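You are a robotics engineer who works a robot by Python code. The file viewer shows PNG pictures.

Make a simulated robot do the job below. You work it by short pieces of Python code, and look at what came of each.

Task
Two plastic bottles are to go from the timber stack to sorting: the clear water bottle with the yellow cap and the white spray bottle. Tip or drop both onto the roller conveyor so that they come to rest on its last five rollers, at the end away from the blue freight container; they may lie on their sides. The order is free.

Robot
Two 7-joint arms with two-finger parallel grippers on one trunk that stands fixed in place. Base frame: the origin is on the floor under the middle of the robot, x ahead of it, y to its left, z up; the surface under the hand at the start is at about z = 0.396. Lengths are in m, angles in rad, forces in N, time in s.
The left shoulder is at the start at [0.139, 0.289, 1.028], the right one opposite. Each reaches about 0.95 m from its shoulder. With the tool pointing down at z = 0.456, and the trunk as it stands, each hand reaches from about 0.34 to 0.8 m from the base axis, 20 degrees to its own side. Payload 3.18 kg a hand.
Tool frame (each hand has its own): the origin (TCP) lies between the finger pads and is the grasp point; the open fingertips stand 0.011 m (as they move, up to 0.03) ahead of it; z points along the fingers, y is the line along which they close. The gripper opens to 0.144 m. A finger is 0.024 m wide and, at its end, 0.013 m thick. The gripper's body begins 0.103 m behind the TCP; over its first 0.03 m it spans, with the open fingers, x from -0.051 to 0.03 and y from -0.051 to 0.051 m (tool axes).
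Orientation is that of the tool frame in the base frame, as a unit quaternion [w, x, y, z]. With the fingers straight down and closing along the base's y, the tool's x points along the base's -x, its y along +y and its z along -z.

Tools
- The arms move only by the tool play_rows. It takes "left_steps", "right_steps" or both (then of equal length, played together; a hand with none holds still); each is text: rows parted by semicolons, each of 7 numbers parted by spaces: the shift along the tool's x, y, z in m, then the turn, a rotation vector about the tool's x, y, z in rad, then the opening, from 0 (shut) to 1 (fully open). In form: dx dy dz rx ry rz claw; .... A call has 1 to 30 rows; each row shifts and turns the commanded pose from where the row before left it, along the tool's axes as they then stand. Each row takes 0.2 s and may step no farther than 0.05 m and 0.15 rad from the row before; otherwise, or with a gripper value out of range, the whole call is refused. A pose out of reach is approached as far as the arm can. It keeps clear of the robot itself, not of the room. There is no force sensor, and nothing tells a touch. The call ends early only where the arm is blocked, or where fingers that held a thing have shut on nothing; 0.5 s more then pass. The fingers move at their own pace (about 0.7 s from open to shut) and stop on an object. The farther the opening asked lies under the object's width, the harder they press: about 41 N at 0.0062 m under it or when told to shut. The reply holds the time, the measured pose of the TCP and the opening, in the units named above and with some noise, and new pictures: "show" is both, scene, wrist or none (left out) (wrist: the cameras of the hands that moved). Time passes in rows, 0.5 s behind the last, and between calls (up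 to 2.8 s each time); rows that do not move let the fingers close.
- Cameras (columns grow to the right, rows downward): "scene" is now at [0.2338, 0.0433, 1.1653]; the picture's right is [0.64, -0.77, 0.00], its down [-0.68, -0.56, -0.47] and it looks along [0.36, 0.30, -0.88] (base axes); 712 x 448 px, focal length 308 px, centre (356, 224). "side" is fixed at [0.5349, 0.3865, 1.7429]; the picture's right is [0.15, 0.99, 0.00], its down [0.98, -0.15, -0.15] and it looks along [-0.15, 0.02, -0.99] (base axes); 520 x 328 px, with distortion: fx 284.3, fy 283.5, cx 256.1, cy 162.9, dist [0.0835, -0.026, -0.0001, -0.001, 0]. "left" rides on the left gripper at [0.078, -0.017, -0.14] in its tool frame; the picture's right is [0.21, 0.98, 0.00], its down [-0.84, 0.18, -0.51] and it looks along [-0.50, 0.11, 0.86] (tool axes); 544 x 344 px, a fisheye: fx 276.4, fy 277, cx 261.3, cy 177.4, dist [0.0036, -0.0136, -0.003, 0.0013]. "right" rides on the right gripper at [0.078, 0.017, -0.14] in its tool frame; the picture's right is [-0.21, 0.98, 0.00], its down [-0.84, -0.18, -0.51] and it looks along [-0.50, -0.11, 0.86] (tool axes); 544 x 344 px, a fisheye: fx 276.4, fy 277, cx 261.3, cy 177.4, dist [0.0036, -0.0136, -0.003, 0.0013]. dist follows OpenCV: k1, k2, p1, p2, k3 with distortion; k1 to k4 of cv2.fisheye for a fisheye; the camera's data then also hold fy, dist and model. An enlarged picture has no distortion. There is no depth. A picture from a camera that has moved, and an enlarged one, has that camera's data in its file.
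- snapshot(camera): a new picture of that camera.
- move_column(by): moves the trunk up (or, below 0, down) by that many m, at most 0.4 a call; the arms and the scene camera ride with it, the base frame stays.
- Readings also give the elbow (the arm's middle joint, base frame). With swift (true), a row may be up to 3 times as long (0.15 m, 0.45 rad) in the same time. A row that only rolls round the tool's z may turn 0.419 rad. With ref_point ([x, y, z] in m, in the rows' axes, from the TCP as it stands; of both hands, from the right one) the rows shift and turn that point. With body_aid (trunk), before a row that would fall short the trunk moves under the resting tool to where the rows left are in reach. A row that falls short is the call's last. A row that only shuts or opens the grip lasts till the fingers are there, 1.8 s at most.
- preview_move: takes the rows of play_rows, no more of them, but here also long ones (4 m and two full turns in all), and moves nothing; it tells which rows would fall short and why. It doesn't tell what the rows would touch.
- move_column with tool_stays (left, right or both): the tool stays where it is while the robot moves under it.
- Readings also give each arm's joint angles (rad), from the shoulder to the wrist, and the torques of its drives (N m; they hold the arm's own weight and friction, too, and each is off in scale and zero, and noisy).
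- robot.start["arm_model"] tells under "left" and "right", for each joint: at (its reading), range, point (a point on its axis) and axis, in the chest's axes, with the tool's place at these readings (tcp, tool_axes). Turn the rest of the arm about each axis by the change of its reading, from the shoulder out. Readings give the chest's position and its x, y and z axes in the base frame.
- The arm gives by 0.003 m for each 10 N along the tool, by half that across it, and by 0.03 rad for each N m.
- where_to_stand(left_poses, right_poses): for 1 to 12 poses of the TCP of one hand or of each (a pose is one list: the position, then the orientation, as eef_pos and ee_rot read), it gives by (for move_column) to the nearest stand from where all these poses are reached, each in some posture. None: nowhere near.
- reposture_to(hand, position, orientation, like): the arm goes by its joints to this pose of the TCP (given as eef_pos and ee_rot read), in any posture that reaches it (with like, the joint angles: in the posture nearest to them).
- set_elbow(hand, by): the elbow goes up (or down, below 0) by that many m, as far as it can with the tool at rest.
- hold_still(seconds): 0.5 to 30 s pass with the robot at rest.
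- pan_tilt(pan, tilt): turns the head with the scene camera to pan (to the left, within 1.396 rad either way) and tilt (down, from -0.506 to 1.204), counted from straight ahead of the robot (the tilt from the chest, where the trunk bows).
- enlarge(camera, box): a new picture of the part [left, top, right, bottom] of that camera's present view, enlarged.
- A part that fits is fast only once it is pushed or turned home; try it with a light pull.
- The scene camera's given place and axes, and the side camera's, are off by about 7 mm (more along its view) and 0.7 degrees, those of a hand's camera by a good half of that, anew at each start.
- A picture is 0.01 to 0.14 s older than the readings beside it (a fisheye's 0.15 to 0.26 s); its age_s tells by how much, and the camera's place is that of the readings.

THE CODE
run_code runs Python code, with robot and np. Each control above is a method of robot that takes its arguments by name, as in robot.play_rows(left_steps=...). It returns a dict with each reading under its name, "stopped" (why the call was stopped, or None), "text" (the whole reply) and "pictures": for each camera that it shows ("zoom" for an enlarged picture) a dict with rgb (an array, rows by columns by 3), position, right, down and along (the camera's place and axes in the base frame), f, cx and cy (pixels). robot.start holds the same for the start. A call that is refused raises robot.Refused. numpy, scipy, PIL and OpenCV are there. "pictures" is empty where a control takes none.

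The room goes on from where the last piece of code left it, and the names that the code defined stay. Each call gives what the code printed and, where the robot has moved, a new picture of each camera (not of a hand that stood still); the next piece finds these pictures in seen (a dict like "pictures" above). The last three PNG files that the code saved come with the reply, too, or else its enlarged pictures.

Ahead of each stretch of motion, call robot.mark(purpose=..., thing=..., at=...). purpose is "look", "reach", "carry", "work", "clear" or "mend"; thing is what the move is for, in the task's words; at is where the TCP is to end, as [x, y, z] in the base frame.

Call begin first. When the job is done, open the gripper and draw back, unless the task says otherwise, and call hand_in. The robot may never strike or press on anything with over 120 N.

Request:
begin()

```text
The code runs in /workdir/runs/start0.
t: 0.0
left_eef_pos: [0.3843, 0.5675, 0.8361]
left_ee_rot: [-0.001, -0.001, 1.0, 0.0]
left_opening: 0.1439
left_joint angles: [1.876, -0.14, 1.278, 2.192, 0.625, 2.388, 0.202]
left_joint torques: [18.65, 0.68, -9.0, 1.26, 0.18, -0.37, -0.08]
left_elbow: [0.5003, 0.2666, 0.9862]
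right_eef_pos: [0.4906, 0.0682, 0.827]
right_ee_rot: [-0.001, 0.002, 1.0, 0.001]
right_opening: 0.1435
right_joint angles: [2.094, 0.031, -1.51, 1.724, -2.136, 1.981, -2.093]
right_joint torques: [22.07, 1.6, 9.07, 0.24, 0.1, 0.34, -0.17]
right_elbow: [0.5017, -0.2672, 1.0613]
trunk travel left (down, up): [-0.116, 0.254]
chest position: [0.1206, -0.0002, 1.036]
chest axes: [[0.9022, -0.0002, -0.4313], [0.0002, 1.0, 0.0], [0.4313, -0.0001, 0.9022]]
head pan, tilt: [0.689, 1.082]
at 0 s; pictures: scene, right, left, side
```

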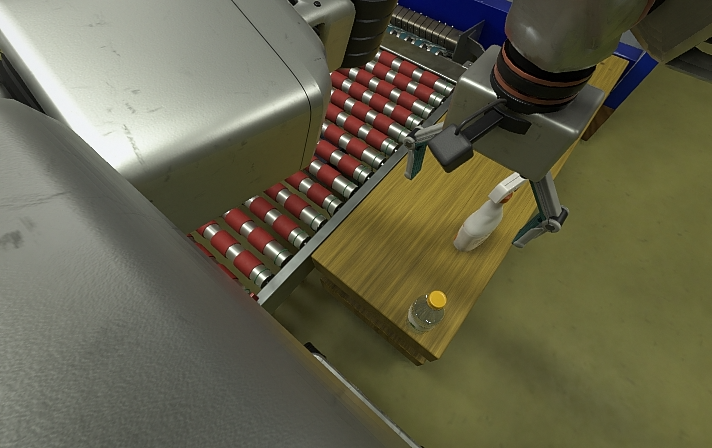

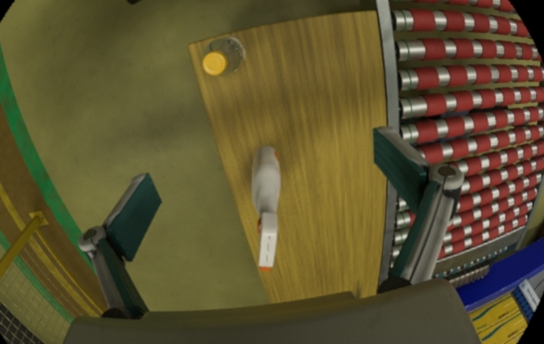

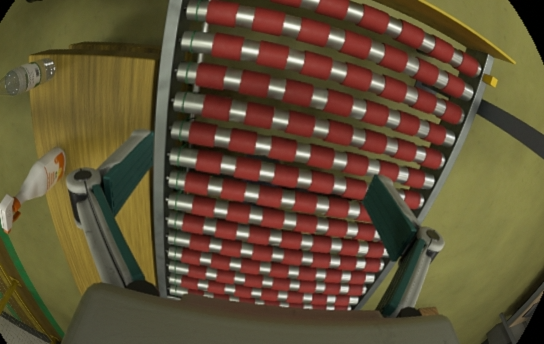

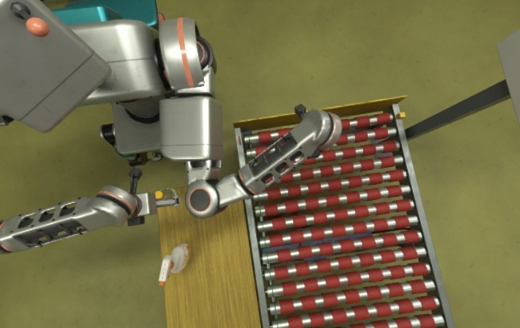

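```python
from PIL import Image
import cv2
print(robot.start.keys())
print(robot.start["arm_model"])
for k,p in robot.start["pictures"].items():
    print(k,{a:b for a,b in p.items() if a!='rgb'})
S0=robot.start["pictures"]
z1=robot.enlarge(camera="side",box=[130,80,450,328])
z2=robot.enlarge(camera="scene",box=[370,150,570,370])
z3=robot.enlarge(camera="right",box=[150,10,350,290])
for z in (z1,z2,z3):
    print({a:b for a,b in z["pictures"]["zoom"].items() if a!='rgb'}, z["pictures"]["zoom"]["rgb"].shape)
```

```text
dict_keys(['stopped', 'text', 't', 'left_eef_pos', 'left_ee_rot', 'left_opening', 'left_joint angles', 'left_joint torques', 'left_elbow', 'right_eef_pos', 'right_ee_rot', 'right_opening', 'right_joint angles', 'right_joint torques', 'right_elbow', 'trunk travel left (down, up)', 'chest position', 'chest axes', 'head pan, tilt', 'pictures', 'arm_model'])
{'left': {'at': [1.87693, -0.1398, 1.27845, 2.19213, 0.62553, 2.38744, 0.20176], 'range': [[-1.15192, 2.96706], [-0.40143, 2.56563], [-2.56563, 2.56563], [0.03491, 2.51327], [-2.86234, 2.86234], [-2.86234, 2.86234], [-3.00197, 3.00197]], 'point': [[0.02, 0.2156, 0.0], [0.02, 0.2886, 0.0], [0.1231, 0.2734, 0.0326], [0.365, 0.2675, 0.1185], [0.3341, 0.3729, 0.1406], [0.2161, 0.5675, 0.1595], [0.2398, 0.5676, 0.1099]], 'axis': [[0.0, -1.0, 0.0], [-0.3013, 0.0, 0.9535], [-0.9442, 0.1393, -0.2984], [-0.3268, -0.2854, 0.901], [0.5169, -0.8521, -0.0825], [-0.3721, -0.849, 0.3753], [-0.4315, -0.0013, 0.9021]], 'slides': [False, False, False, False, False, False, False], 'tcp': [0.3244, 0.5679, -0.0669], 'tool_axes': [[-0.9021, 0.0002, -0.4315], [-0.0004, 1.0, 0.0013], [0.4315, 0.0013, -0.9021]]}, 'right': {'at': [2.09422, 0.03072, -1.50988, 1.72369, -2.13558, 1.9813, -2.09317], 'range': [[-1.15192, 2.96706], [-0.40143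, 2.56563], [-2.56563, 2.56563], [0.03491, 2.51327], [-2.86234, 2.86234], [-2.86234, 2.86234], [-3.00197, 3.00197]], 'point': [[0.02, -0.2156, 0.0], [0.02, -0.2886, 0.0], [0.1146, -0.2919, 0.0546], [0.335, -0.2686, 0.184], [0.3472, -0.1582, 0.1988], [0.3162, 0.0681, 0.1968], [0.3398, 0.0682, 0.1471]], 'axis': [[0.0, -1.0, 0.0], [0.4998, 0.0, -0.8661], [0.8657, -0.0307, 0.4996], [-0.5005, -0.0609, 0.8636], [-0.1357, 0.9907, -0.0088], [-0.4614, 0.4348, -0.7734], [0.4303, 0.0014, -0.9027]], 'slides': [False, False, False, False, False, False, False], 'tcp': [0.4242, 0.0685, -0.0298], 'tool_axes': [[-0.9027, 0.0026, -0.4303], [0.0017, 1.0, 0.0024], [0.4303, 0.0014, -0.9027]]}}
scene {'position': array([0.2338, 0.0433, 1.1653]), 'right': array([ 0.6355, -0.7721,  0.    ]), 'down': array([-0.6818, -0.5612, -0.4693]), 'along': array([ 0.3623,  0.2982, -0.8831]), 'f': 308.4, 'cx': 356.0, 'cy': 224.0, 'age_s': 0.11}
right {'position': array([0.4124, 0.0853, 0.9676]), 'right': array([0.2115, 0.9774, 0.0016]), 'down': array([ 0.8423, -0.1831,  0.5069]), 'along': array([ 0.4957, -0.1059, -0.8619]), 'f': 276.4, 'cx': 261.3, 'cy': 177.4, 'fy': 277.0, 'dist': array([ 0.0036, -0.0136, -0.003 ,  0.0013]), 'model': 'fisheye', 'age_s': 0.19}
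left {'position': array([0.3056, 0.5503, 0.9743]), 'right': array([-0.2093,  0.9779,  0.0013]), 'down': array([0.8424, 0.1796, 0.5079]), 'along': array([ 0.4965,  0.1073, -0.8614]), 'f': 276.4, 'cx': 261.3, 'cy': 177.4, 'fy': 277.0, 'dist': array([ 0.0036, -0.0136, -0.003 ,  0.0013]), 'model': 'fisheye', 'age_s': 0.158}
side {'position': array([0.5349, 0.3865, 1.7429]), 'right': array([0.1529, 0.9882, 0.    ]), 'down': array([ 0.9773, -0.1512, -0.1481]), 'along': array([-0.1464,  0.0226, -0.989 ]), 'f': 284.3, 'cx': 256.1, 'cy': 162.9, 'fy': 283.5, 'dist': array([ 0.0835, -0.026 , -0.0001, -0.001 ,  0.    ]), 'model': 'radial', 'age_s': 0.097}
{'position': array([0.5349, 0.3865, 1.7429]), 'right': array([0.1529, 0.9882, 0.    ]), 'down': array([ 0.9773, -0.1512, -0.1481]), 'along': array([-0.1464,  0.0226, -0.989 ]), 'f': 381.3, 'cx': 216.8, 'cy': 110.6, 'age_s': 0.097} (327, 520, 3)
{'position': array([0.2338, 0.0433, 1.1653]), 'right': array([ 0.6355, -0.7721,  0.    ]), 'down': array([-0.6818, -0.5612, -0.4693]), 'along': array([ 0.3623,  0.2982, -0.8831]), 'f': 628.0, 'cx': 123.9, 'cy': 150.7, 'age_s': 0.11} (448, 712, 3)
{'position': array([0.4124, 0.0853, 0.9676]), 'right': array([0.2115, 0.9774, 0.0016]), 'down': array([ 0.8423, -0.1831,  0.5069]), 'along': array([ 0.4957, -0.1059, -0.8619]), 'f': 453.6, 'cx': 297.0, 'cy': 336.1, 'age_s': 0.19} (544, 544, 3)
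at 0 s; pictures: 002_zoom.png, 003_zoom.png, 004_zoom.png
```

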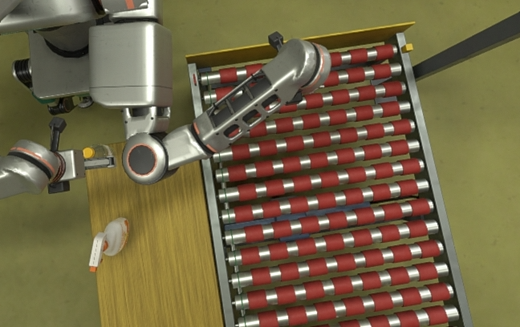

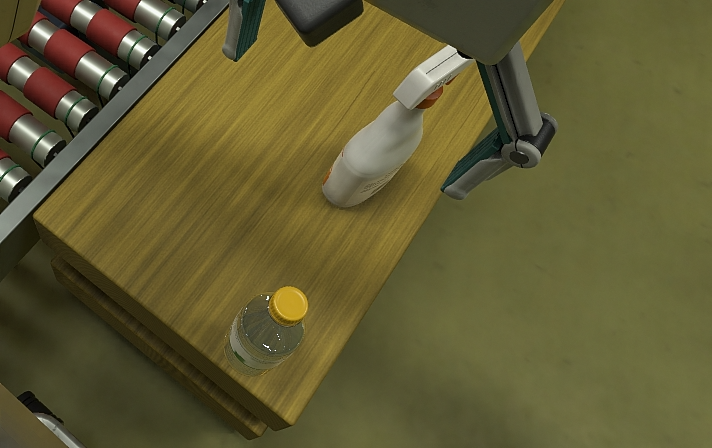

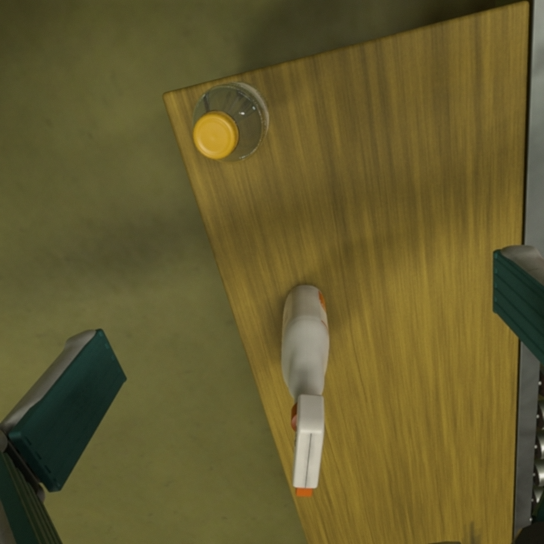

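```python
from scipy.spatial.transform import Rotation as Rot
def ray(c,u,v):
    f=c['f']; fy=c.get('fy',f)
    K=np.array([[f,0,c['cx']],[0,fy,c['cy']],[0,0,1.]])
    pt=np.array([[[u,v]]],float)
    if c.get('model')=='fisheye':
        x,y=cv2.fisheye.undistortPoints(pt,K,np.array(c['dist'],float))[0,0]
    elif c.get('model')=='radial':
        x,y=cv2.undistortPoints(pt,K,np.array(c['dist'],float))[0,0]
    else:
        x,y=(u-c['cx'])/f,(v-c['cy'])/fy
    d=x*np.array(c['right'])+y*np.array(c['down'])+np.array(c['along'])
    return np.array(c['position'],float), d/np.linalg.norm(d)
def onz(c,u,v,z):
    o,d=ray(c,u,v); return o+d*(z-o[2])/d[2]
def tri(*obs):
    A=np.zeros((3,3));b=np.zeros(3);rs=[]
    for c,u,v in obs:
        o,d=ray(c,u,v);M=np.eye(3)-np.outer(d,d);A+=M;b+=M@o;rs.append((o,M))
    p=np.linalg.solve(A,b)
    return p,[round(float(np.linalg.norm(M@(p-o))),4) for o,M in rs]
def proj(c,P):
    P=np.atleast_2d(np.array(P,float))-np.array(c['position'])
    Q=np.stack([P@np.array(c['right']),P@np.array(c['down']),P@np.array(c['along'])],1)
    f=c['f']; fy=c.get('fy',f)
    K=np.array([[f,0,c['cx']],[0,fy,c['cy']],[0,0,1.]])
    if c.get('model')=='fisheye':
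        r=np.hypot(Q[:,0],Q[:,1])+1e-12; th=np.arctan2(r,Q[:,2]); k=c['dist']
        td=th*(1+k[0]*th**2+k[1]*th**4+k[2]*th**6+k[3]*th**8)
        return np.stack([f*td*Q[:,0]/r+c['cx'],fy*td*Q[:,1]/r+c['cy']],1)
    d=np.array(c['dist'],float) if c.get('model')=='radial' else np.zeros(5)
    return cv2.projectPoints(Q,np.zeros(3),np.zeros(3),K,d)[0][:,0]
np.set_printoptions(precision=4,suppress=True)
Z1=z1["pictures"]["zoom"];Z2=z2["pictures"]["zoom"];Z3=z3["pictures"]["zoom"]
def zoom(cam,box):
    return robot.enlarge(camera=cam,box=box)["pictures"]["zoom"]
Z4=zoom("left",[0,40,140,240])
Z5=zoom("side",[130,180,230,295])
Z6=zoom("side",[225,85,420,205])
```

```text
at 0 s; pictures: 005_zoom.png, 006_zoom.png, 007_zoom.png
```

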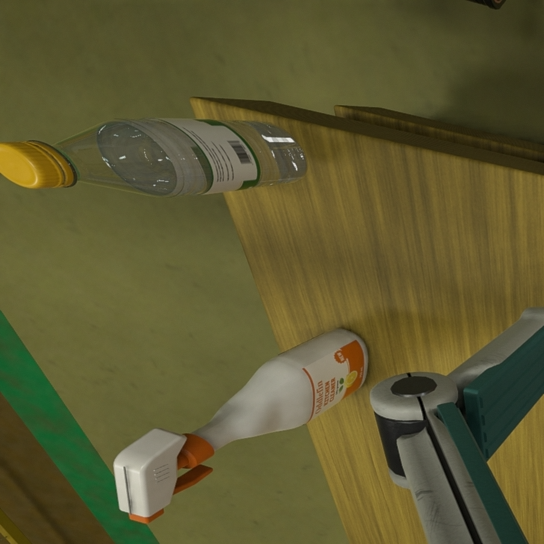

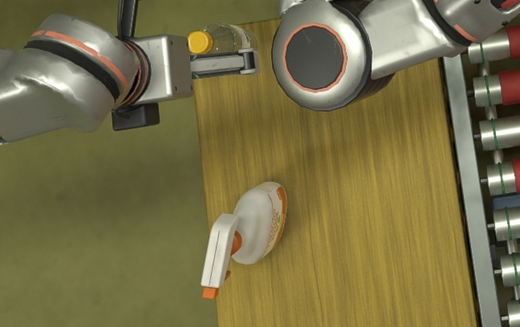

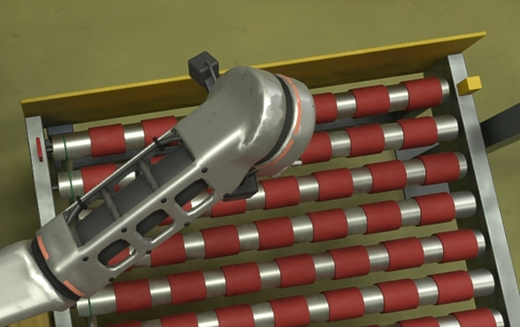

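```python
print('cap top',tri((Z2,289,302),(Z3,214,135),(Z4,15,165),(Z5,199,42)))
print('cap top',tri((Z2,289,302),(Z3,214,135)),tri((Z3,214,135),(Z4,15,165)))
print('corner',tri((Z2,293,425),(Z3,164,94),(Z4,191,98)))
print('corner2',tri((Z2,33,214),(Z3,528,2)))
print('nozzle',tri((Z3,304,493),(Z4,145,519),(Z5,210,293)))
print('head front top',tri((Z3,306,486),(Z4,129,512),(Z5,210,285)))
print('head back top',tri((Z3,310,432),(Z4,125,467),(Z5,219,232)))
print('head back',tri((Z3,312,396),(Z2,403,100),(Z5,228,214)))
for z in (0.396,):
    print(onz(Z2,293,425,z),onz(Z3,164,94,z),onz(Z4,191,98,z))
    print(onz(Z2,33,214,z),onz(Z3,528,2,z))
Z7=zoom("left",[130,0,340,200])
Z8=zoom("left",[340,0,544,200])
Z9=zoom("right",[340,0,544,200])
```

```text
cap top (array([0.4387, 0.0191, 0.6063]), [0.0018, 0.0021, 0.0046, 0.006])
cap top (array([0.4393, 0.0194, 0.607 ]), [0.0017, 0.0017]) (array([0.4419, 0.0172, 0.6021]), [0.0015, 0.0015])
corner (array([ 0.4052, -0.0683,  0.3782]), [0.001, 0.0011, 0.0019])
corner2 (array([0.4047, 0.3414, 0.3736]), [0.0025, 0.0025])
nozzle (array([0.7604, 0.019 , 0.6589]), [0.0053, 0.009, 0.009])
head front top (array([0.7464, 0.0215, 0.6646]), [0.0037, 0.0053, 0.006])
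head back top (array([0.6864, 0.0381, 0.6595]), [0.0026, 0.0062, 0.0071])
head back (array([0.6619, 0.0442, 0.6466]), [0.002, 0.0012, 0.0008])
[ 0.4004 -0.0662  0.396 ] [ 0.4044 -0.0634  0.396 ] [ 0.4041 -0.0499  0.396 ]
[0.4005 0.3355 0.396 ] [0.4045 0.3292 0.396 ]
at 0 s; pictures: 008_zoom.png, 009_zoom.png, 010_zoom.png
```

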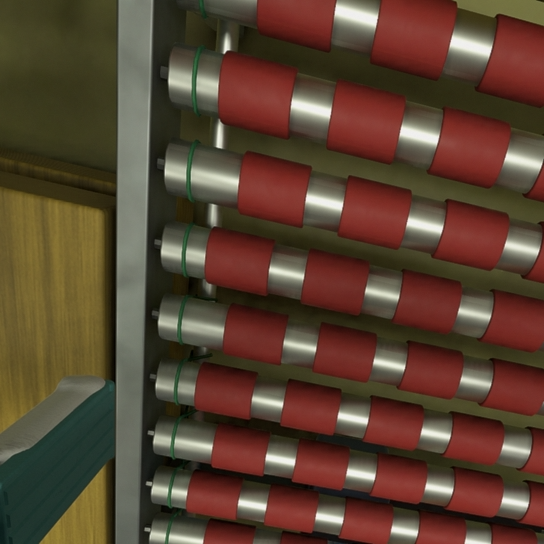

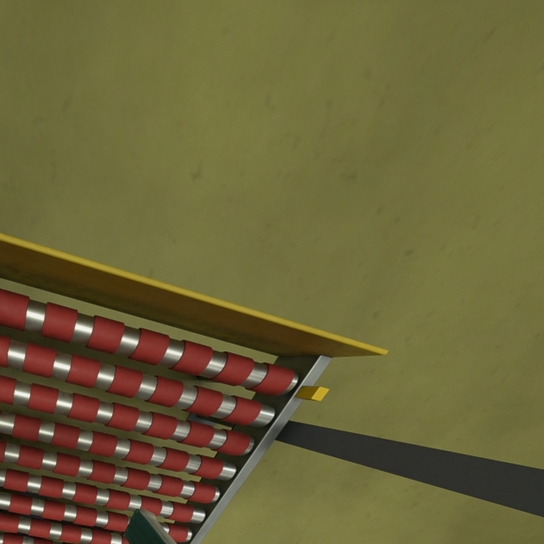

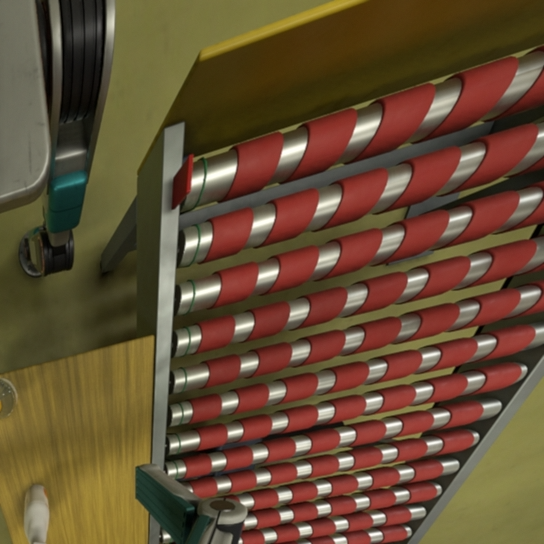

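```python
zr=0.37
print('side: left ends',[onz(Z6,u,v,zr) for u,v in [(53,148),(59,187),(80,305)]])
print('side: right ends',[onz(Z6,u,v,zr) for u,v in [(447,91),(456,128),(465,164),(474,203),(483,243),(493,283)]])
print('right: ends',[onz(Z9,u,v,zr) for u,v in [(192,179),(186,246),(182,298),(178,341),(175,379),(172,412),(170,441)]])
print('left: ends',[onz(Z7,u,v,zr) for u,v in [(170,74),(166,165),(162,244),(160,314),(157,378)]])
print('left: far ends',[onz(Z8,u,v,zr) for u,v in [(297,380),(273,414),(252,443),(235,470),(219,494)]])
print('plate top near',tri((Z6,22,102),(Z9,200,52)),'far',tri((Z6,486,33),(Z8,388,351)))
print('rail end near',tri((Z6,40,117),(Z9,184,122)),'far',tri((Z6,462,55),(Z8,331,357)))
print('roller1 near',tri((Z6,53,148),(Z9,192,179)),'far',tri((Z6,447,91),(Z8,297,380)))
print('roller2 near',tri((Z6,59,187),(Z9,186,246)),'far',tri((Z6,456,128),(Z8,273,414)))
Za=zoom("scene",[395,280,460,340])
Zb=zoom("scene",[440,165,540,260])
Zc=zoom("right",[230,135,305,285])
```

```text
side: left ends [array([0.207 , 0.3797, 0.37  ]), array([0.28  , 0.3798, 0.37  ]), array([0.4949, 0.3851, 0.37  ])]
side: right ends [array([0.2116, 1.1119, 0.37  ]), array([0.2826, 1.1127, 0.37  ]), array([0.3506, 1.1138, 0.37  ]), array([0.4231, 1.1137, 0.37  ]), array([0.4963, 1.1132, 0.37  ]), array([0.5686, 1.1144, 0.37  ])]
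right: ends [array([0.208 , 0.3918, 0.37  ]), array([0.2845, 0.3906, 0.37  ]), array([0.3556, 0.3906, 0.37  ]), array([0.4238, 0.3893, 0.37  ]), array([0.4934, 0.3891, 0.37  ]), array([0.5622, 0.388 , 0.37  ]), array([0.6308, 0.3884, 0.37  ])]
left: ends [array([0.2848, 0.3882, 0.37  ]), array([0.3553, 0.3882, 0.37  ]), array([0.4252, 0.3877, 0.37  ]), array([0.495 , 0.3888, 0.37  ]), array([0.5672, 0.3887, 0.37  ])]
left: far ends [array([0.1997, 1.1302, 0.37  ]), array([0.2724, 1.1283, 0.37  ]), array([0.343 , 1.1251, 0.37  ]), array([0.4155, 1.1284, 0.37  ]), array([0.4882, 1.1293, 0.37  ])]
plate top near (array([0.1437, 0.3403, 0.4655]), [0.0015, 0.0015]) far (array([0.1492, 1.1399, 0.4844]), [0.0006, 0.0006])
rail end near (array([0.153 , 0.3658, 0.3856]), [0.0027, 0.0027]) far (array([0.1558, 1.1387, 0.3989]), [0.0006, 0.0006])
roller1 near (array([0.214 , 0.3801, 0.3926]), [0.0016, 0.0016]) far (array([0.212 , 1.0974, 0.4013]), [0.0069, 0.0069])
roller2 near (array([0.2864, 0.3801, 0.3908]), [0.0025, 0.0025]) far (array([0.2798, 1.1048, 0.3905]), [0.0067, 0.0067])
at 0 s; pictures: 011_zoom.png, 012_zoom.png, 013_zoom.png
```

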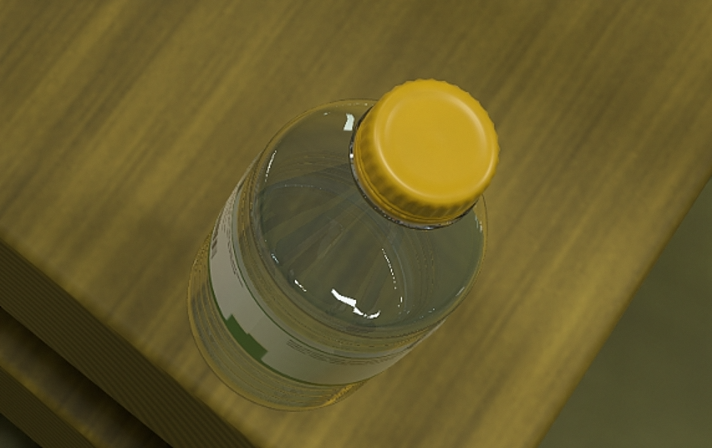

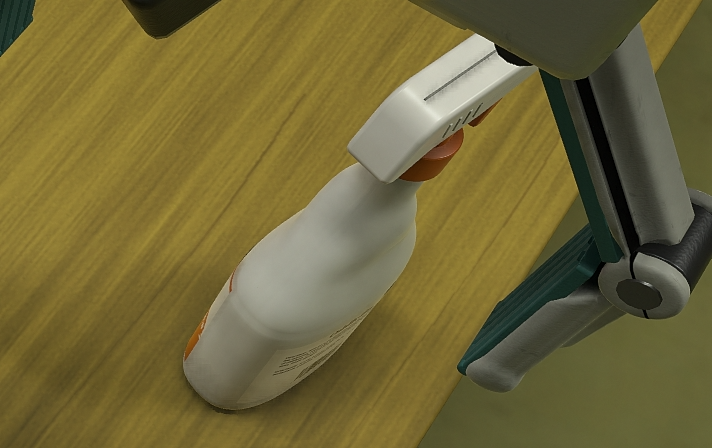

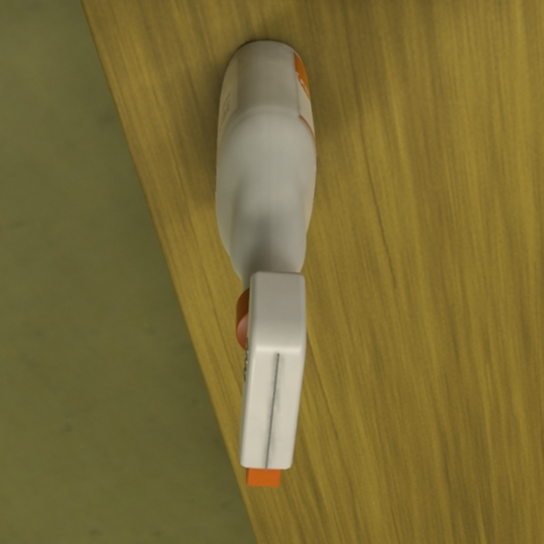

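```python
def ring(c,z,a,b=None,yaw=0,n=2.0):
    b=b or a
    t=np.linspace(0,2*np.pi,80)
    x=a*np.sign(np.cos(t))*np.abs(np.cos(t))**(2/n); y=b*np.sign(np.sin(t))*np.abs(np.sin(t))**(2/n)
    return np.stack([c[0]+x*np.cos(yaw)-y*np.sin(yaw),c[1]+x*np.sin(yaw)+y*np.cos(yaw),z+0*t],1)
def over(c,curves,s=1,col=(0,255,255)):
    im=cv2.resize(np.ascontiguousarray(c['rgb']),None,fx=s,fy=s,interpolation=cv2.INTER_CUBIC)
    for P in curves:
        uv=proj(c,P)*s
        cv2.polylines(im,[np.round(uv*16).astype(np.int32)],False,col,1,cv2.LINE_AA,4)
    return im
def mosaic(ims,name):
    h=max(i.shape[0] for i in ims)
    Image.fromarray(np.hstack([np.pad(i,((0,h-i.shape[0]),(0,0),(0,0))) for i in ims])).save(name)
W=(0.440,0.019); SP=(0.692,0.038); syaw=np.radians(-15)
cw=[ring(W,0.38,0.033),ring(W,0.53,0.033),ring(W,0.606,0.016)]
cs=[ring(SP,0.38,0.046,0.027,syaw,2.6),ring(SP,0.50,0.046,0.027,syaw,2.6),ring(SP,0.605,0.016)]
mosaic([over(Za,cw),over(Zb,cs)],'a.png')
mosaic([over(Z3,cw+cs),over(Z4,cw+cs),over(Zc,cs)],'b.png')
Zd=zoom("side",[150,235,200,292])
mosaic([over(Zd,cs,2),],'c.png')
def Rtool(zdir,xdir):
    z=np.array(zdir,float);z/=np.linalg.norm(z);x=np.array(xdir,float);x-=z*(x@z);x/=np.linalg.norm(x)
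    return Rot.from_matrix(np.stack([x,np.cross(z,x),z],1))
def q(R): 
    a=R.as_quat(); return [float(a[3]),float(a[0]),float(a[1]),float(a[2])]
def Rq(w): return Rot.from_quat([w[1],w[2],w[3],w[0]])
def Rg(tilt,yaw=0):  # tilt<0: fingers point toward -y; closing along x; camera on the +y side
    return Rot.from_euler('z',yaw,degrees=True)*Rot.from_euler('x',tilt,degrees=True)*Rtool([0,0,-1],[0,1,0])
for name,p,R in [('gw',[.44,.019,.48],Rg(-45)),('pw',[.317,.8,.43],Rg(45)),('gs',[.692,.038,.48],Rg(-45,-15)),('gs40',[.692,.038,.49],Rg(-40,-15)),('ps',[.39,.62,.44],Rg(45))]:
    print(name,robot.where_to_stand(left_poses=[p+q(R)])['text'])
```

```text
gw by: 0.0
pw by: 0.0
gs by: -0.1
gs40 by: -0.1
ps by: 0.0
at 0 s; pictures: scene, side, a.png, b.png, c.png
```

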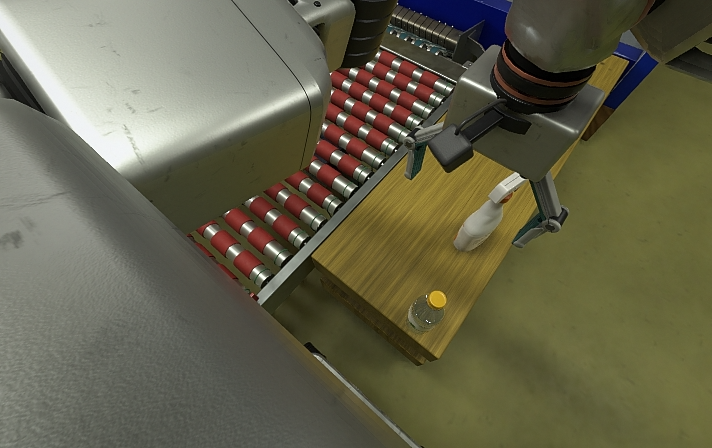

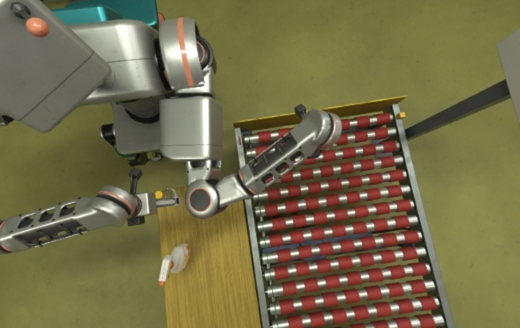

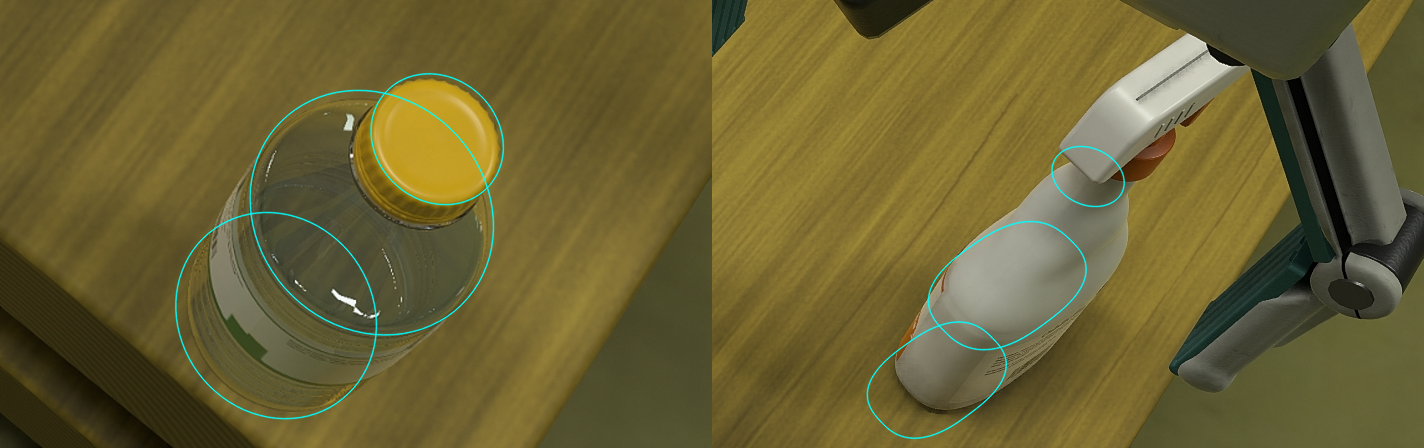

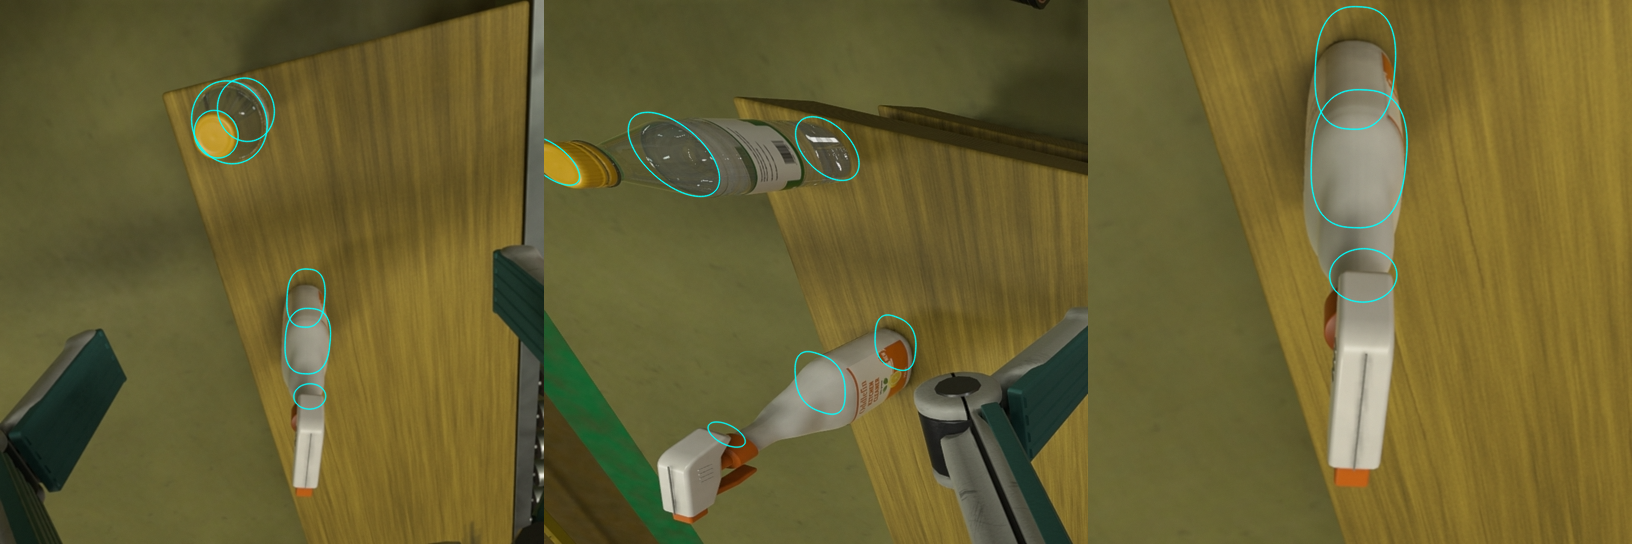

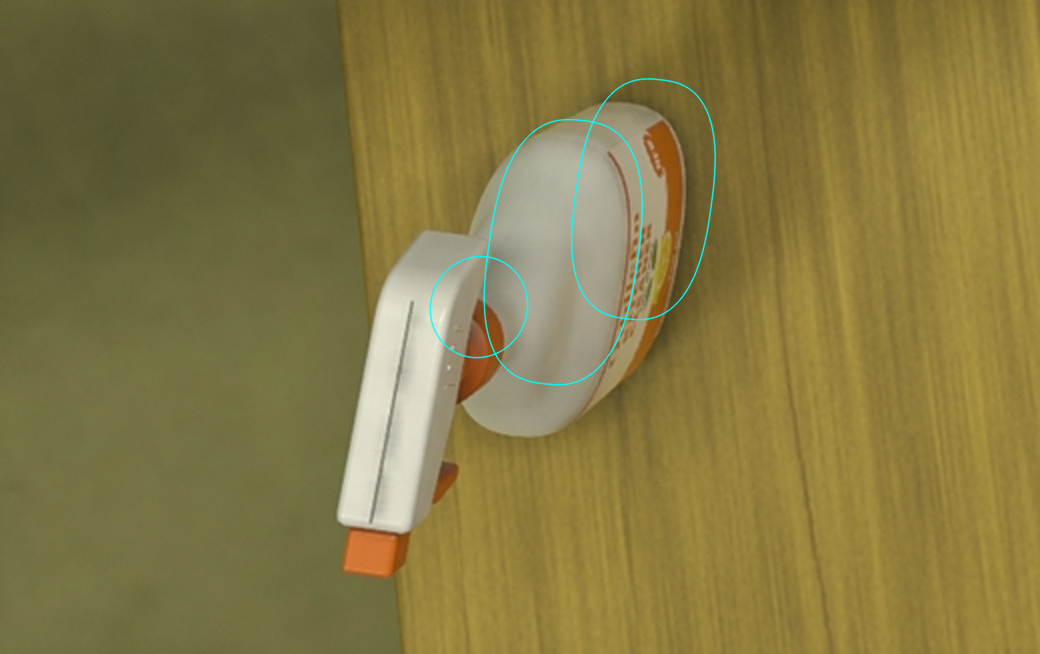

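```python
SP=(0.709,0.031); syaw=np.radians(-18)
cs=[ring(SP,0.385,0.048,0.025,syaw,2.6),ring(SP,0.495,0.052,0.027,syaw,2.6),ring(SP,0.605,0.016)]
mosaic([over(Zb,cs),over(Zc,cs),over(Zd,cs)],'a.png')
Ze=zoom("left",[0,135,85,240])
mosaic([over(Ze,cs,2)],'b.png')
from scipy.optimize import least_squares
AM=robot.start['arm_model']
CP0=np.array(robot.start['chest position']);CA0=np.array(robot.start['chest axes']).T
def fk(side,j,CP=CP0,CA=CA0):
    m=AM[side];R=np.eye(3);t=np.zeros(3);pts=[]
    for i in range(7):
        p=np.array(m['point'][i]);a=np.array(m['axis'][i]);a=a/np.linalg.norm(a)
        pts.append(CP+CA@(R@p+t))
        Ri=Rot.from_rotvec(a*(j[i]-m['at'][i])).as_matrix()
        t=R@(p-Ri@p)+t;R=R@Ri
    return CP+CA@(R@np.array(m['tcp'])+t),Rot.from_matrix(CA@R@np.array(m['tool_axes']).T),np.array(pts)
p,R,pts=fk('left',robot.start['left_joint angles']);print(p,q(R),pts)
def ik(side,p,R,j0,CP=CP0,CA=CA0,w=0.002):
    rg=np.array(AM[side]['range']);j0=np.clip(j0,rg[:,0]+.021,rg[:,1]-.021)
    def f(j):
        a,B,_=fk(side,j,CP,CA);return np.r_[a-p,0.3*(B*R.inv()).as_rotvec(),w*(j-j0)]
    s=least_squares(f,j0,bounds=(rg[:,0]+.02,rg[:,1]-.02));return s.x,np.linalg.norm(s.fun[:6])
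j=np.array(robot.start['left_joint angles'])
for name,p,R in [('mid',[.42,.3,.66],Rg(-25,45)),('gw',[.44,.019,.48],Rg(-45)),('m',[.4,.4,.58],Rg(0)),('pw',[.317,.75,.43],Rg(45)),('m',[.55,.4,.58],Rg(0)),('gs',[.709,.031,.48],Rg(-45,-18)),('gs35',[.709,.031,.48],Rg(-35,-18)),('ps',[.39,.62,.44],Rg(45))]:
    j,e=ik('left',np.array(p),R,j);P=fk('left',j)[2];print(name,j,round(e,4),'elbow',P[3],'wrist',P[5])
```

```text
[0.3845 0.5676 0.8356] [-0.0003283679878245364, 5.9661175174408924e-05, 0.9999996991639816, 0.0007002049379553903] [[0.1387 0.2154 1.0274]
 [0.1387 0.2884 1.0274]
 [0.2458 0.2732 1.0122]
 [0.501  0.2671 0.9852]
 [0.4828 0.3725 1.0185]
 [0.3846 0.5672 1.0866]
 [0.3846 0.5673 1.0316]]
mid [ 2.3488 -0.3814  2.525   2.4933  1.7095  1.5176 -0.2811] 0.0162 elbow [0.4728 0.1696 1.1157] wrist [0.3613 0.3845 0.8807]
gw [ 1.6351 -0.3814  2.5456  1.3498  1.4458  1.7451 -0.4368] 0.1153 elbow [0.4487 0.1691 0.8751] wrist [0.5017 0.2976 0.5677]
m [ 2.1945 -0.3814  2.4803  2.2949  1.8135  0.9923 -0.722 ] 0.0001 elbow [0.4826 0.1706 1.0642] wrist [0.4    0.4001 0.831 ]
pw [ 1.211  -0.1112  2.0281  1.5798  2.7691  0.5392 -0.7426] 0.0001 elbow [0.3815 0.2758 0.7546] wrist [0.317  0.5725 0.6075]
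m [ 2.2086 -0.3814  2.4174  1.8597  1.3684  0.9105 -0.084 ] 0.0001 elbow [0.4824 0.172  1.0703] wrist [0.5499 0.4    0.8309]
gs [ 1.5389 -0.1881  2.3233  0.1814  1.1521  1.5027  0.5363] 0.0225 elbow [0.4503 0.2427 0.842 ] wrist [0.7377 0.2012 0.6702]
gs35 [ 1.5621 -0.2375  2.2505  0.1785  1.0832  1.4258  0.6708] 0.0085 elbow [0.4531 0.2263 0.8519] wrist [0.7434 0.169  0.6897]
ps [ 1.4349 -0.3814  2.1559  1.7147  2.8423  0.2859 -0.7392] 0.0018 elbow [0.4196 0.177  0.822 ] wrist [0.3912 0.4442 0.6179]
at 0 s; pictures: a.png, b.png
```

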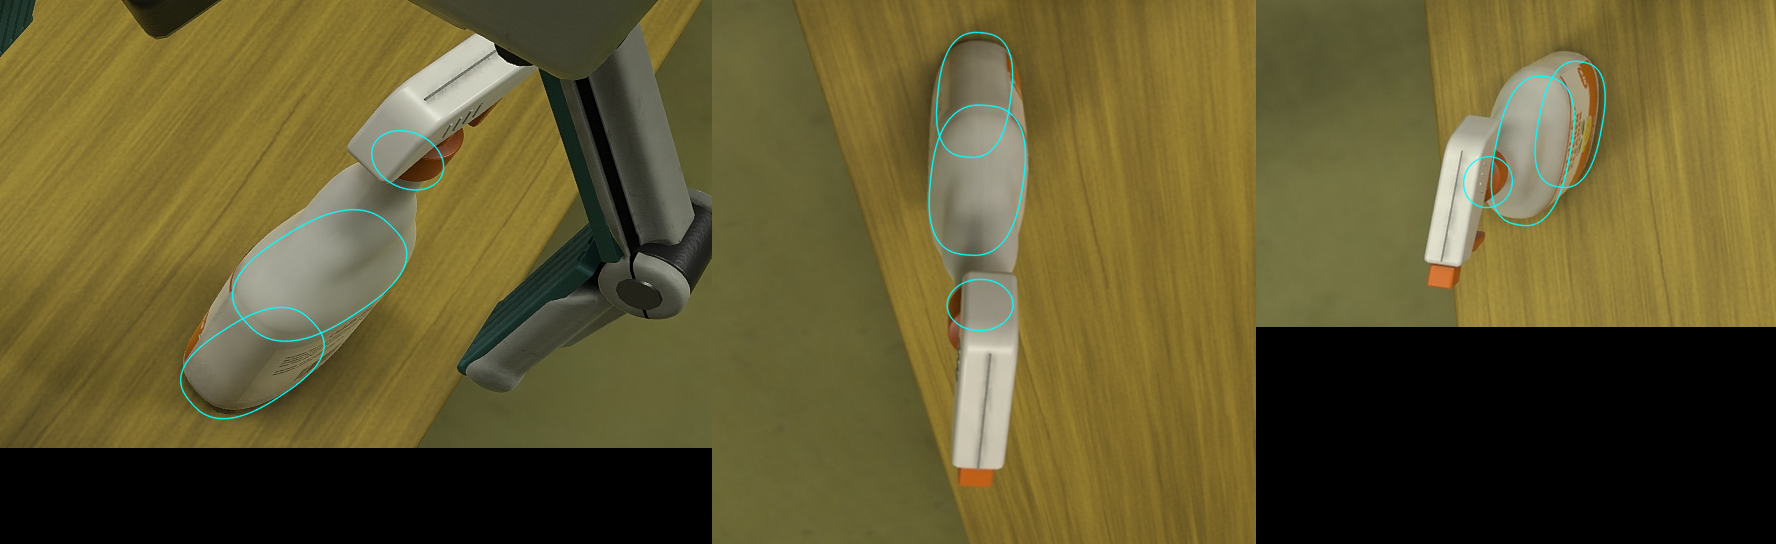

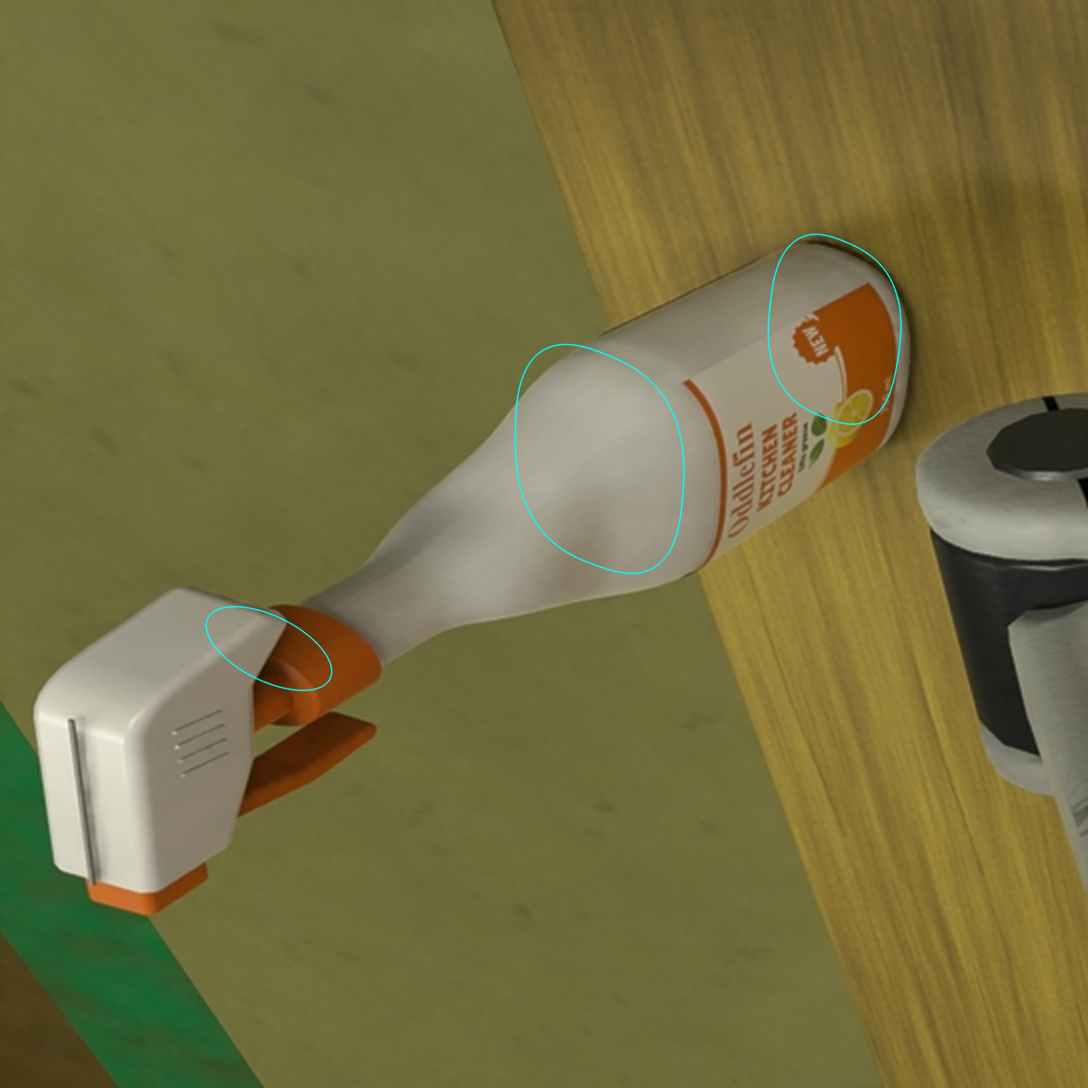

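```python
rng=np.random.default_rng(0)
RG=np.array(AM['left']['range'])
def sols(p,R,n=40,**k):
    out=[]
    for i in range(n):
        j0=RG[:,0]+(RG[:,1]-RG[:,0])*rng.random(7)
        j,e=ik('left',np.array(p),R,j0,w=0.0005,**k)
        if e<1e-3: out.append(j)
    return sorted(out,key=lambda j:(j[5]>0,j[2]))
FL=Rot.from_euler('z',180,degrees=True)
for name,p,R in [('start',robot.start['left_eef_pos'],Rq(robot.start['left_ee_rot'])),('gw',[.44,.019,.48],Rg(-45)),('pw',[.317,.75,.43],Rg(45)),('gs',[.709,.031,.58],Rg(-45,-18))]:
    print(name)
    last=None
    for j in sols(p,R):
        if last is None or np.abs(j-last).max()>0.35:
            print('  ',np.round(j,2),'elbow',np.round(fk('left',j)[2][3],2));last=j
```

```text
start
   [ 2.04  1.87 -1.4   2.19  2.42 -2.15  1.08] elbow [0.06 0.65 1.03]
   [ 1.45  1.95 -0.97  2.19  2.35 -1.83  0.87] elbow [0.05 0.64 1.1 ]
   [ 0.88  2.21 -0.69  2.19  2.35 -1.33  0.55] elbow [0.08 0.59 1.22]
   [ 0.5   2.55 -0.69  2.19  2.61 -0.87  0.08] elbow [0.15 0.51 1.32]
   [ 0.84  2.24 -0.69  2.19  2.36 -1.29  0.52] elbow [0.08 0.59 1.23]
   [-0.15  1.21  1.02  2.19  2.82 -2.84  1.62] elbow [0.09 0.64 0.93]
   [ 2.32 -0.19  1.62  2.19 -1.31 -1.68 -1.46] elbow [0.49 0.25 1.13]
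   [-1.    1.28  1.66  2.19  2.44 -2.2   1.11] elbow [0.06 0.65 1.02]
   [ 2.58 -0.15  1.82  2.19 -1.59 -1.35 -1.49] elbow [0.45 0.26 1.21]
   [ 2.95 -0.    2.09  2.19 -2.08 -0.91 -1.35] elbow [0.37 0.31 1.31]
   [ 1.61  1.92 -1.08  2.19 -2.02  1.92  2.83] elbow [0.06 0.64 1.08]
   [ 1.23  2.02 -0.83  2.19 -1.81  1.67  2.91] elbow [0.06 0.63 1.14]
   [ 0.6   2.45 -0.67  2.19 -1.18  0.99  2.86] elbow [0.12 0.54 1.3 ]
   [-0.17  1.21  1.03  2.19 -2.84  2.81  2.24] elbow [0.09 0.64 0.93]
   [ 1.72 -0.08  1.16  2.19  0.32  2.84 -0.17] elbow [0.49 0.29 0.93]
   [-0.48  1.26  1.26  2.19 -2.53  2.5   2.5 ] elbow [0.08 0.64 0.97]
   [ 2.95 -0.    2.09  2.19  0.58  0.91  1.31] elbow [0.37 0.31 1.31]
gw
   [ 1.68  0.48 -2.32  1.8  -0.08 -0.13  1.14] elbow [0.45 0.43 0.9 ]
   [ 1.56  0.56 -2.14  1.8   0.86 -0.19  0.13] elbow [0.42 0.46 0.87]
   [ 0.71  0.56 -1.01  1.79  1.35 -1.   -0.58] elbow [0.24 0.46 0.72]
   [ 0.46  0.36 -0.64  1.79  1.33 -1.34 -0.67] elbow [0.17 0.4  0.68]
   [ 0.31  0.05 -0.3   1.8   1.27 -1.7  -0.78] elbow [0.12 0.3  0.66]
   [ 0.26 -0.38  0.08  1.8   1.12 -2.06 -0.99] elbow [0.11 0.16 0.69]
   [ 1.63  0.51 -2.25  1.79 -2.84  0.13 -2.55] elbow [0.44 0.44 0.89]
   [ 1.58  0.54 -2.17  1.79 -2.48  0.17 -2.98] elbow [0.43 0.46 0.87]
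   [ 0.95  0.65 -1.34  1.79 -2.2   0.75  2.25] elbow [0.29 0.48 0.76]
   [ 0.69  0.55 -0.98  1.79 -2.34  1.03  2.01] elbow [0.23 0.46 0.72]
pw
   [ 1.58  1.18 -2.55  1.58  0.75 -1.19  0.19] elbow [0.27 0.62 0.94]
   [ 1.18  1.29 -1.98  1.58  0.71 -1.28  0.03] elbow [0.21 0.63 0.92]
   [ 0.4   1.27 -1.01  1.58  0.63 -1.36 -0.19] elbow [0.15 0.63 0.9 ]
   [ 0.03  1.12 -0.44  1.58  0.54 -1.42 -0.41] elbow [0.1  0.61 0.86]
   [-0.09  0.87 -0.07  1.58  0.4  -1.44 -0.69] elbow [0.05 0.57 0.81]
   [ 0.06  0.3   0.5   1.58  0.02 -1.29 -1.42] elbow [0.04 0.41 0.7 ]
   [ 0.78 -0.19  1.49  1.58 -0.32 -0.75 -2.72] elbow [0.26 0.25 0.69]
   [ 1.09 -0.16  1.87  1.58 -0.21 -0.59  2.98] elbow [0.35 0.26 0.73]
   [ 1.3  -0.06  2.15  1.58  0.02 -0.52  2.42] elbow [0.4  0.29 0.78]
   [ 1.44  0.05  2.34  1.58  0.25 -0.52  1.97] elbow [0.43 0.33 0.81]
   [ 1.58  0.21  2.55  1.58  0.49 -0.58  1.5 ] elbow [0.45 0.38 0.85]
   [0.03 0.35 0.44 1.58 2.46 1.32 1.06] elbow [0.03 0.43 0.71]
   [ 0.33 -0.01  0.91  1.58  2.36  1.07  0.59] elbow [0.12 0.31 0.66]
   [ 0.93 -0.19  1.68  1.58  2.51  0.67 -0.19] elbow [0.31 0.25 0.7 ]
   [ 1.26 -0.08  2.1   1.58  2.84  0.52 -0.88] elbow [0.39 0.28 0.77]
gs
   [ 1.85  0.03 -2.55  0.61 -2.62 -1.29 -1.67] elbow [0.49 0.28 0.94]
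   [ 1.55  0.16 -1.35  0.61  2.45 -1.49 -1.25] elbow [0.47 0.31 0.87]
   [ 1.43  0.1  -0.89  0.61  2.07 -1.68 -1.15] elbow [0.45 0.3  0.84]
   [ 1.43 -0.36  0.9   0.61  0.52 -2.12 -1.31] elbow [0.44 0.18 0.85]
   [ 1.85  0.03 -2.55  0.61 -0.2   1.28  0.76] elbow [0.49 0.28 0.94]
   [ 1.73  0.14 -1.99  0.61 -0.83  1.32  0.94] elbow [0.48 0.31 0.91]
   [ 1.55  0.16 -1.37  0.61 -1.55  1.49  1.02] elbow [0.47 0.32 0.87]
   [ 1.42  0.09 -0.86  0.61 -2.13  1.69  0.97] elbow [0.45 0.3  0.84]
   [ 1.32 -0.21  0.26  0.61  2.84  2.09  0.58] elbow [0.43 0.22 0.82]
   [ 1.46 -0.38  1.02  0.61  2.09  2.11  0.34] elbow [0.44 0.18 0.86]
   [ 1.76 -0.38  2.12  0.61  1.27  1.78  0.3 ] elbow [0.47 0.18 0.92]
   [ 1.85 -0.3   2.55  0.61  0.96  1.62  0.36] elbow [0.48 0.2  0.94]
at 0 s; pictures: none, as the robot has not moved
```

```python
from scipy.interpolate import CubicSpline, PchipInterpolator
from scipy.spatial.transform import Slerp
def rows_from(p0,R0,poses,claws):
    out=[];p=np.array(p0,float);R=R0
    if np.isscalar(claws): claws=[claws]*len(poses)
    for (pn,Rn),c in zip(poses,claws):
        d=R.inv().apply(np.array(pn)-p);r=(R.inv()*Rn).as_rotvec()
        out.append(' '.join('%.5f'%v for v in [*d,*r,c]));p=np.array(pn,float);R=Rn
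    return '; '.join(out)
def ease(n,a=0.25,b=0.3):
    t=(np.arange(n)+0.5)/n
    v=np.minimum(1,np.minimum(t/a if a else 1,(1-t)/b if b else 1))
    return np.cumsum(v)/v.sum()
def line(p0,R0,p1,R1,n,**k):
    p0=np.array(p0,float);p1=np.array(p1,float);rv=(R1*R0.inv()).as_rotvec()
    return [(p0+s*(p1-p0),Rot.from_rotvec(s*rv)*R0) for s in ease(n,**k)]
st=robot.start
def cur(side): return np.array(st[side+'_eef_pos']),Rq(st[side+'_ee_rot'])
pl,Rl=cur('left');pr,Rr=cur('right')
rr=rows_from(pr,Rr,line(pr,Rr,[.50,-.22,.83],Rr,18),1)
for Rt in (Rg(-45),Rg(-45)*FL):
    ll=rows_from(pl,Rl,line(pl,Rl,[.44,.12,.58],Rt,18),1)
    print(robot.preview_move(left_steps=ll,right_steps=rr)['text'])
print(robot.preview_move(right_steps=rr)['text'])
print(robot.where_to_stand(left_poses=[[.44,.019,.48]+q(Rg(-45)),[.317,.8,.43]+q(Rg(45)),[.709,.031,.465]+q(Rg(-45,-18)),[.39,.62,.44]+q(Rg(45))])['text'])
for y in (.45,.5,.55):
  for tl in (55,70):
    print(y,tl,robot.where_to_stand(right_poses=[[.388,y,.44]+q(Rg(tl))])['text'],robot.where_to_stand(right_poses=[[.388,y,.44]+q(Rg(tl)*FL)])['text'])
```

```text
left hand would fall short: row 4, 5, 6, 7, 8, 9, 10, 11, 12, 13, 15, 16 (row 4: the arm would meet the robot's body; short by 0.019 m and 0.07 rad; another posture of the arm reaches the last pose; with body_aid the robot looks for a place from which the rows are in reach)
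left hand would fall short: row 4, 5, 6, 7, 8, 9, 10, 11, 12, 13, 14, 15, 16, 17 (row 4: the arm would meet the robot's body; short by 0.009 m and 0.035 rad; another posture of the arm reaches the last pose; with body_aid the robot looks for a place from which the rows are in reach)
every row is in reach
by: None
0.45 55 by: None by: None
0.45 70 by: None by: None
0.5 55 by: None by: None
0.5 70 by: None by: None
0.55 55 by: None by: None
0.55 70 by: None by: None
at 0 s; pictures: scene, side
```

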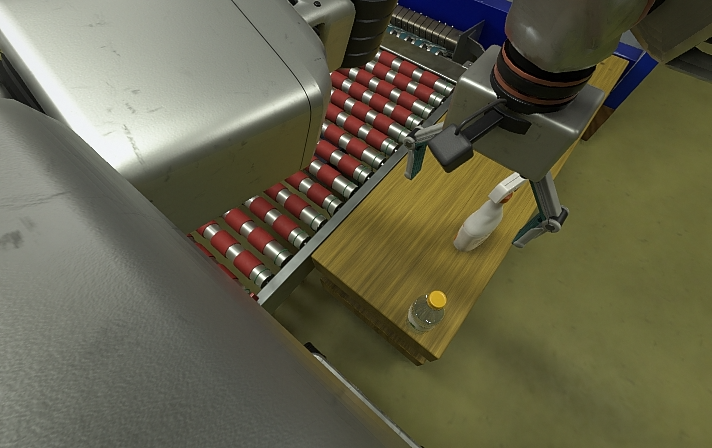

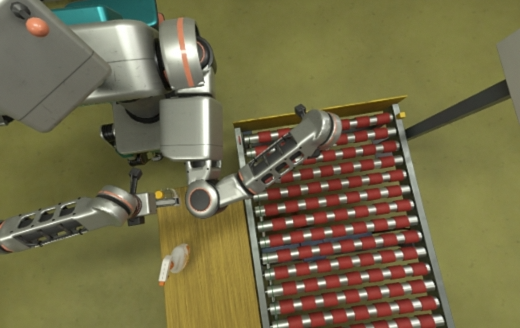

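```python
def wts(*ps): return robot.where_to_stand(left_poses=[list(map(float,p))+q(R) for p,R in ps])['text']
for z in (.455,.465,.475,.485):
    print(z,[wts(([.709,.031,z],Rg(-t,-18))) for t in (35,40,45)])
gs=([.709,.031,.475],Rg(-40,-18))
print(wts(gs,([.44,.019,.48],Rg(-45))),wts(gs,([.317,.8,.43],Rg(45))),wts(gs,([.39,.62,.44],Rg(50))))
```

```text
0.455 ['by: -0.1', 'by: -0.1', 'by: -0.1']
0.465 ['by: -0.1', 'by: -0.1', 'by: -0.1']
0.475 ['by: -0.1', 'by: -0.1', 'by: -0.1']
0.485 ['by: -0.1', 'by: -0.1', 'by: -0.1']
by: None by: -0.1 by: -0.1
at 0 s; pictures: scene, side
```

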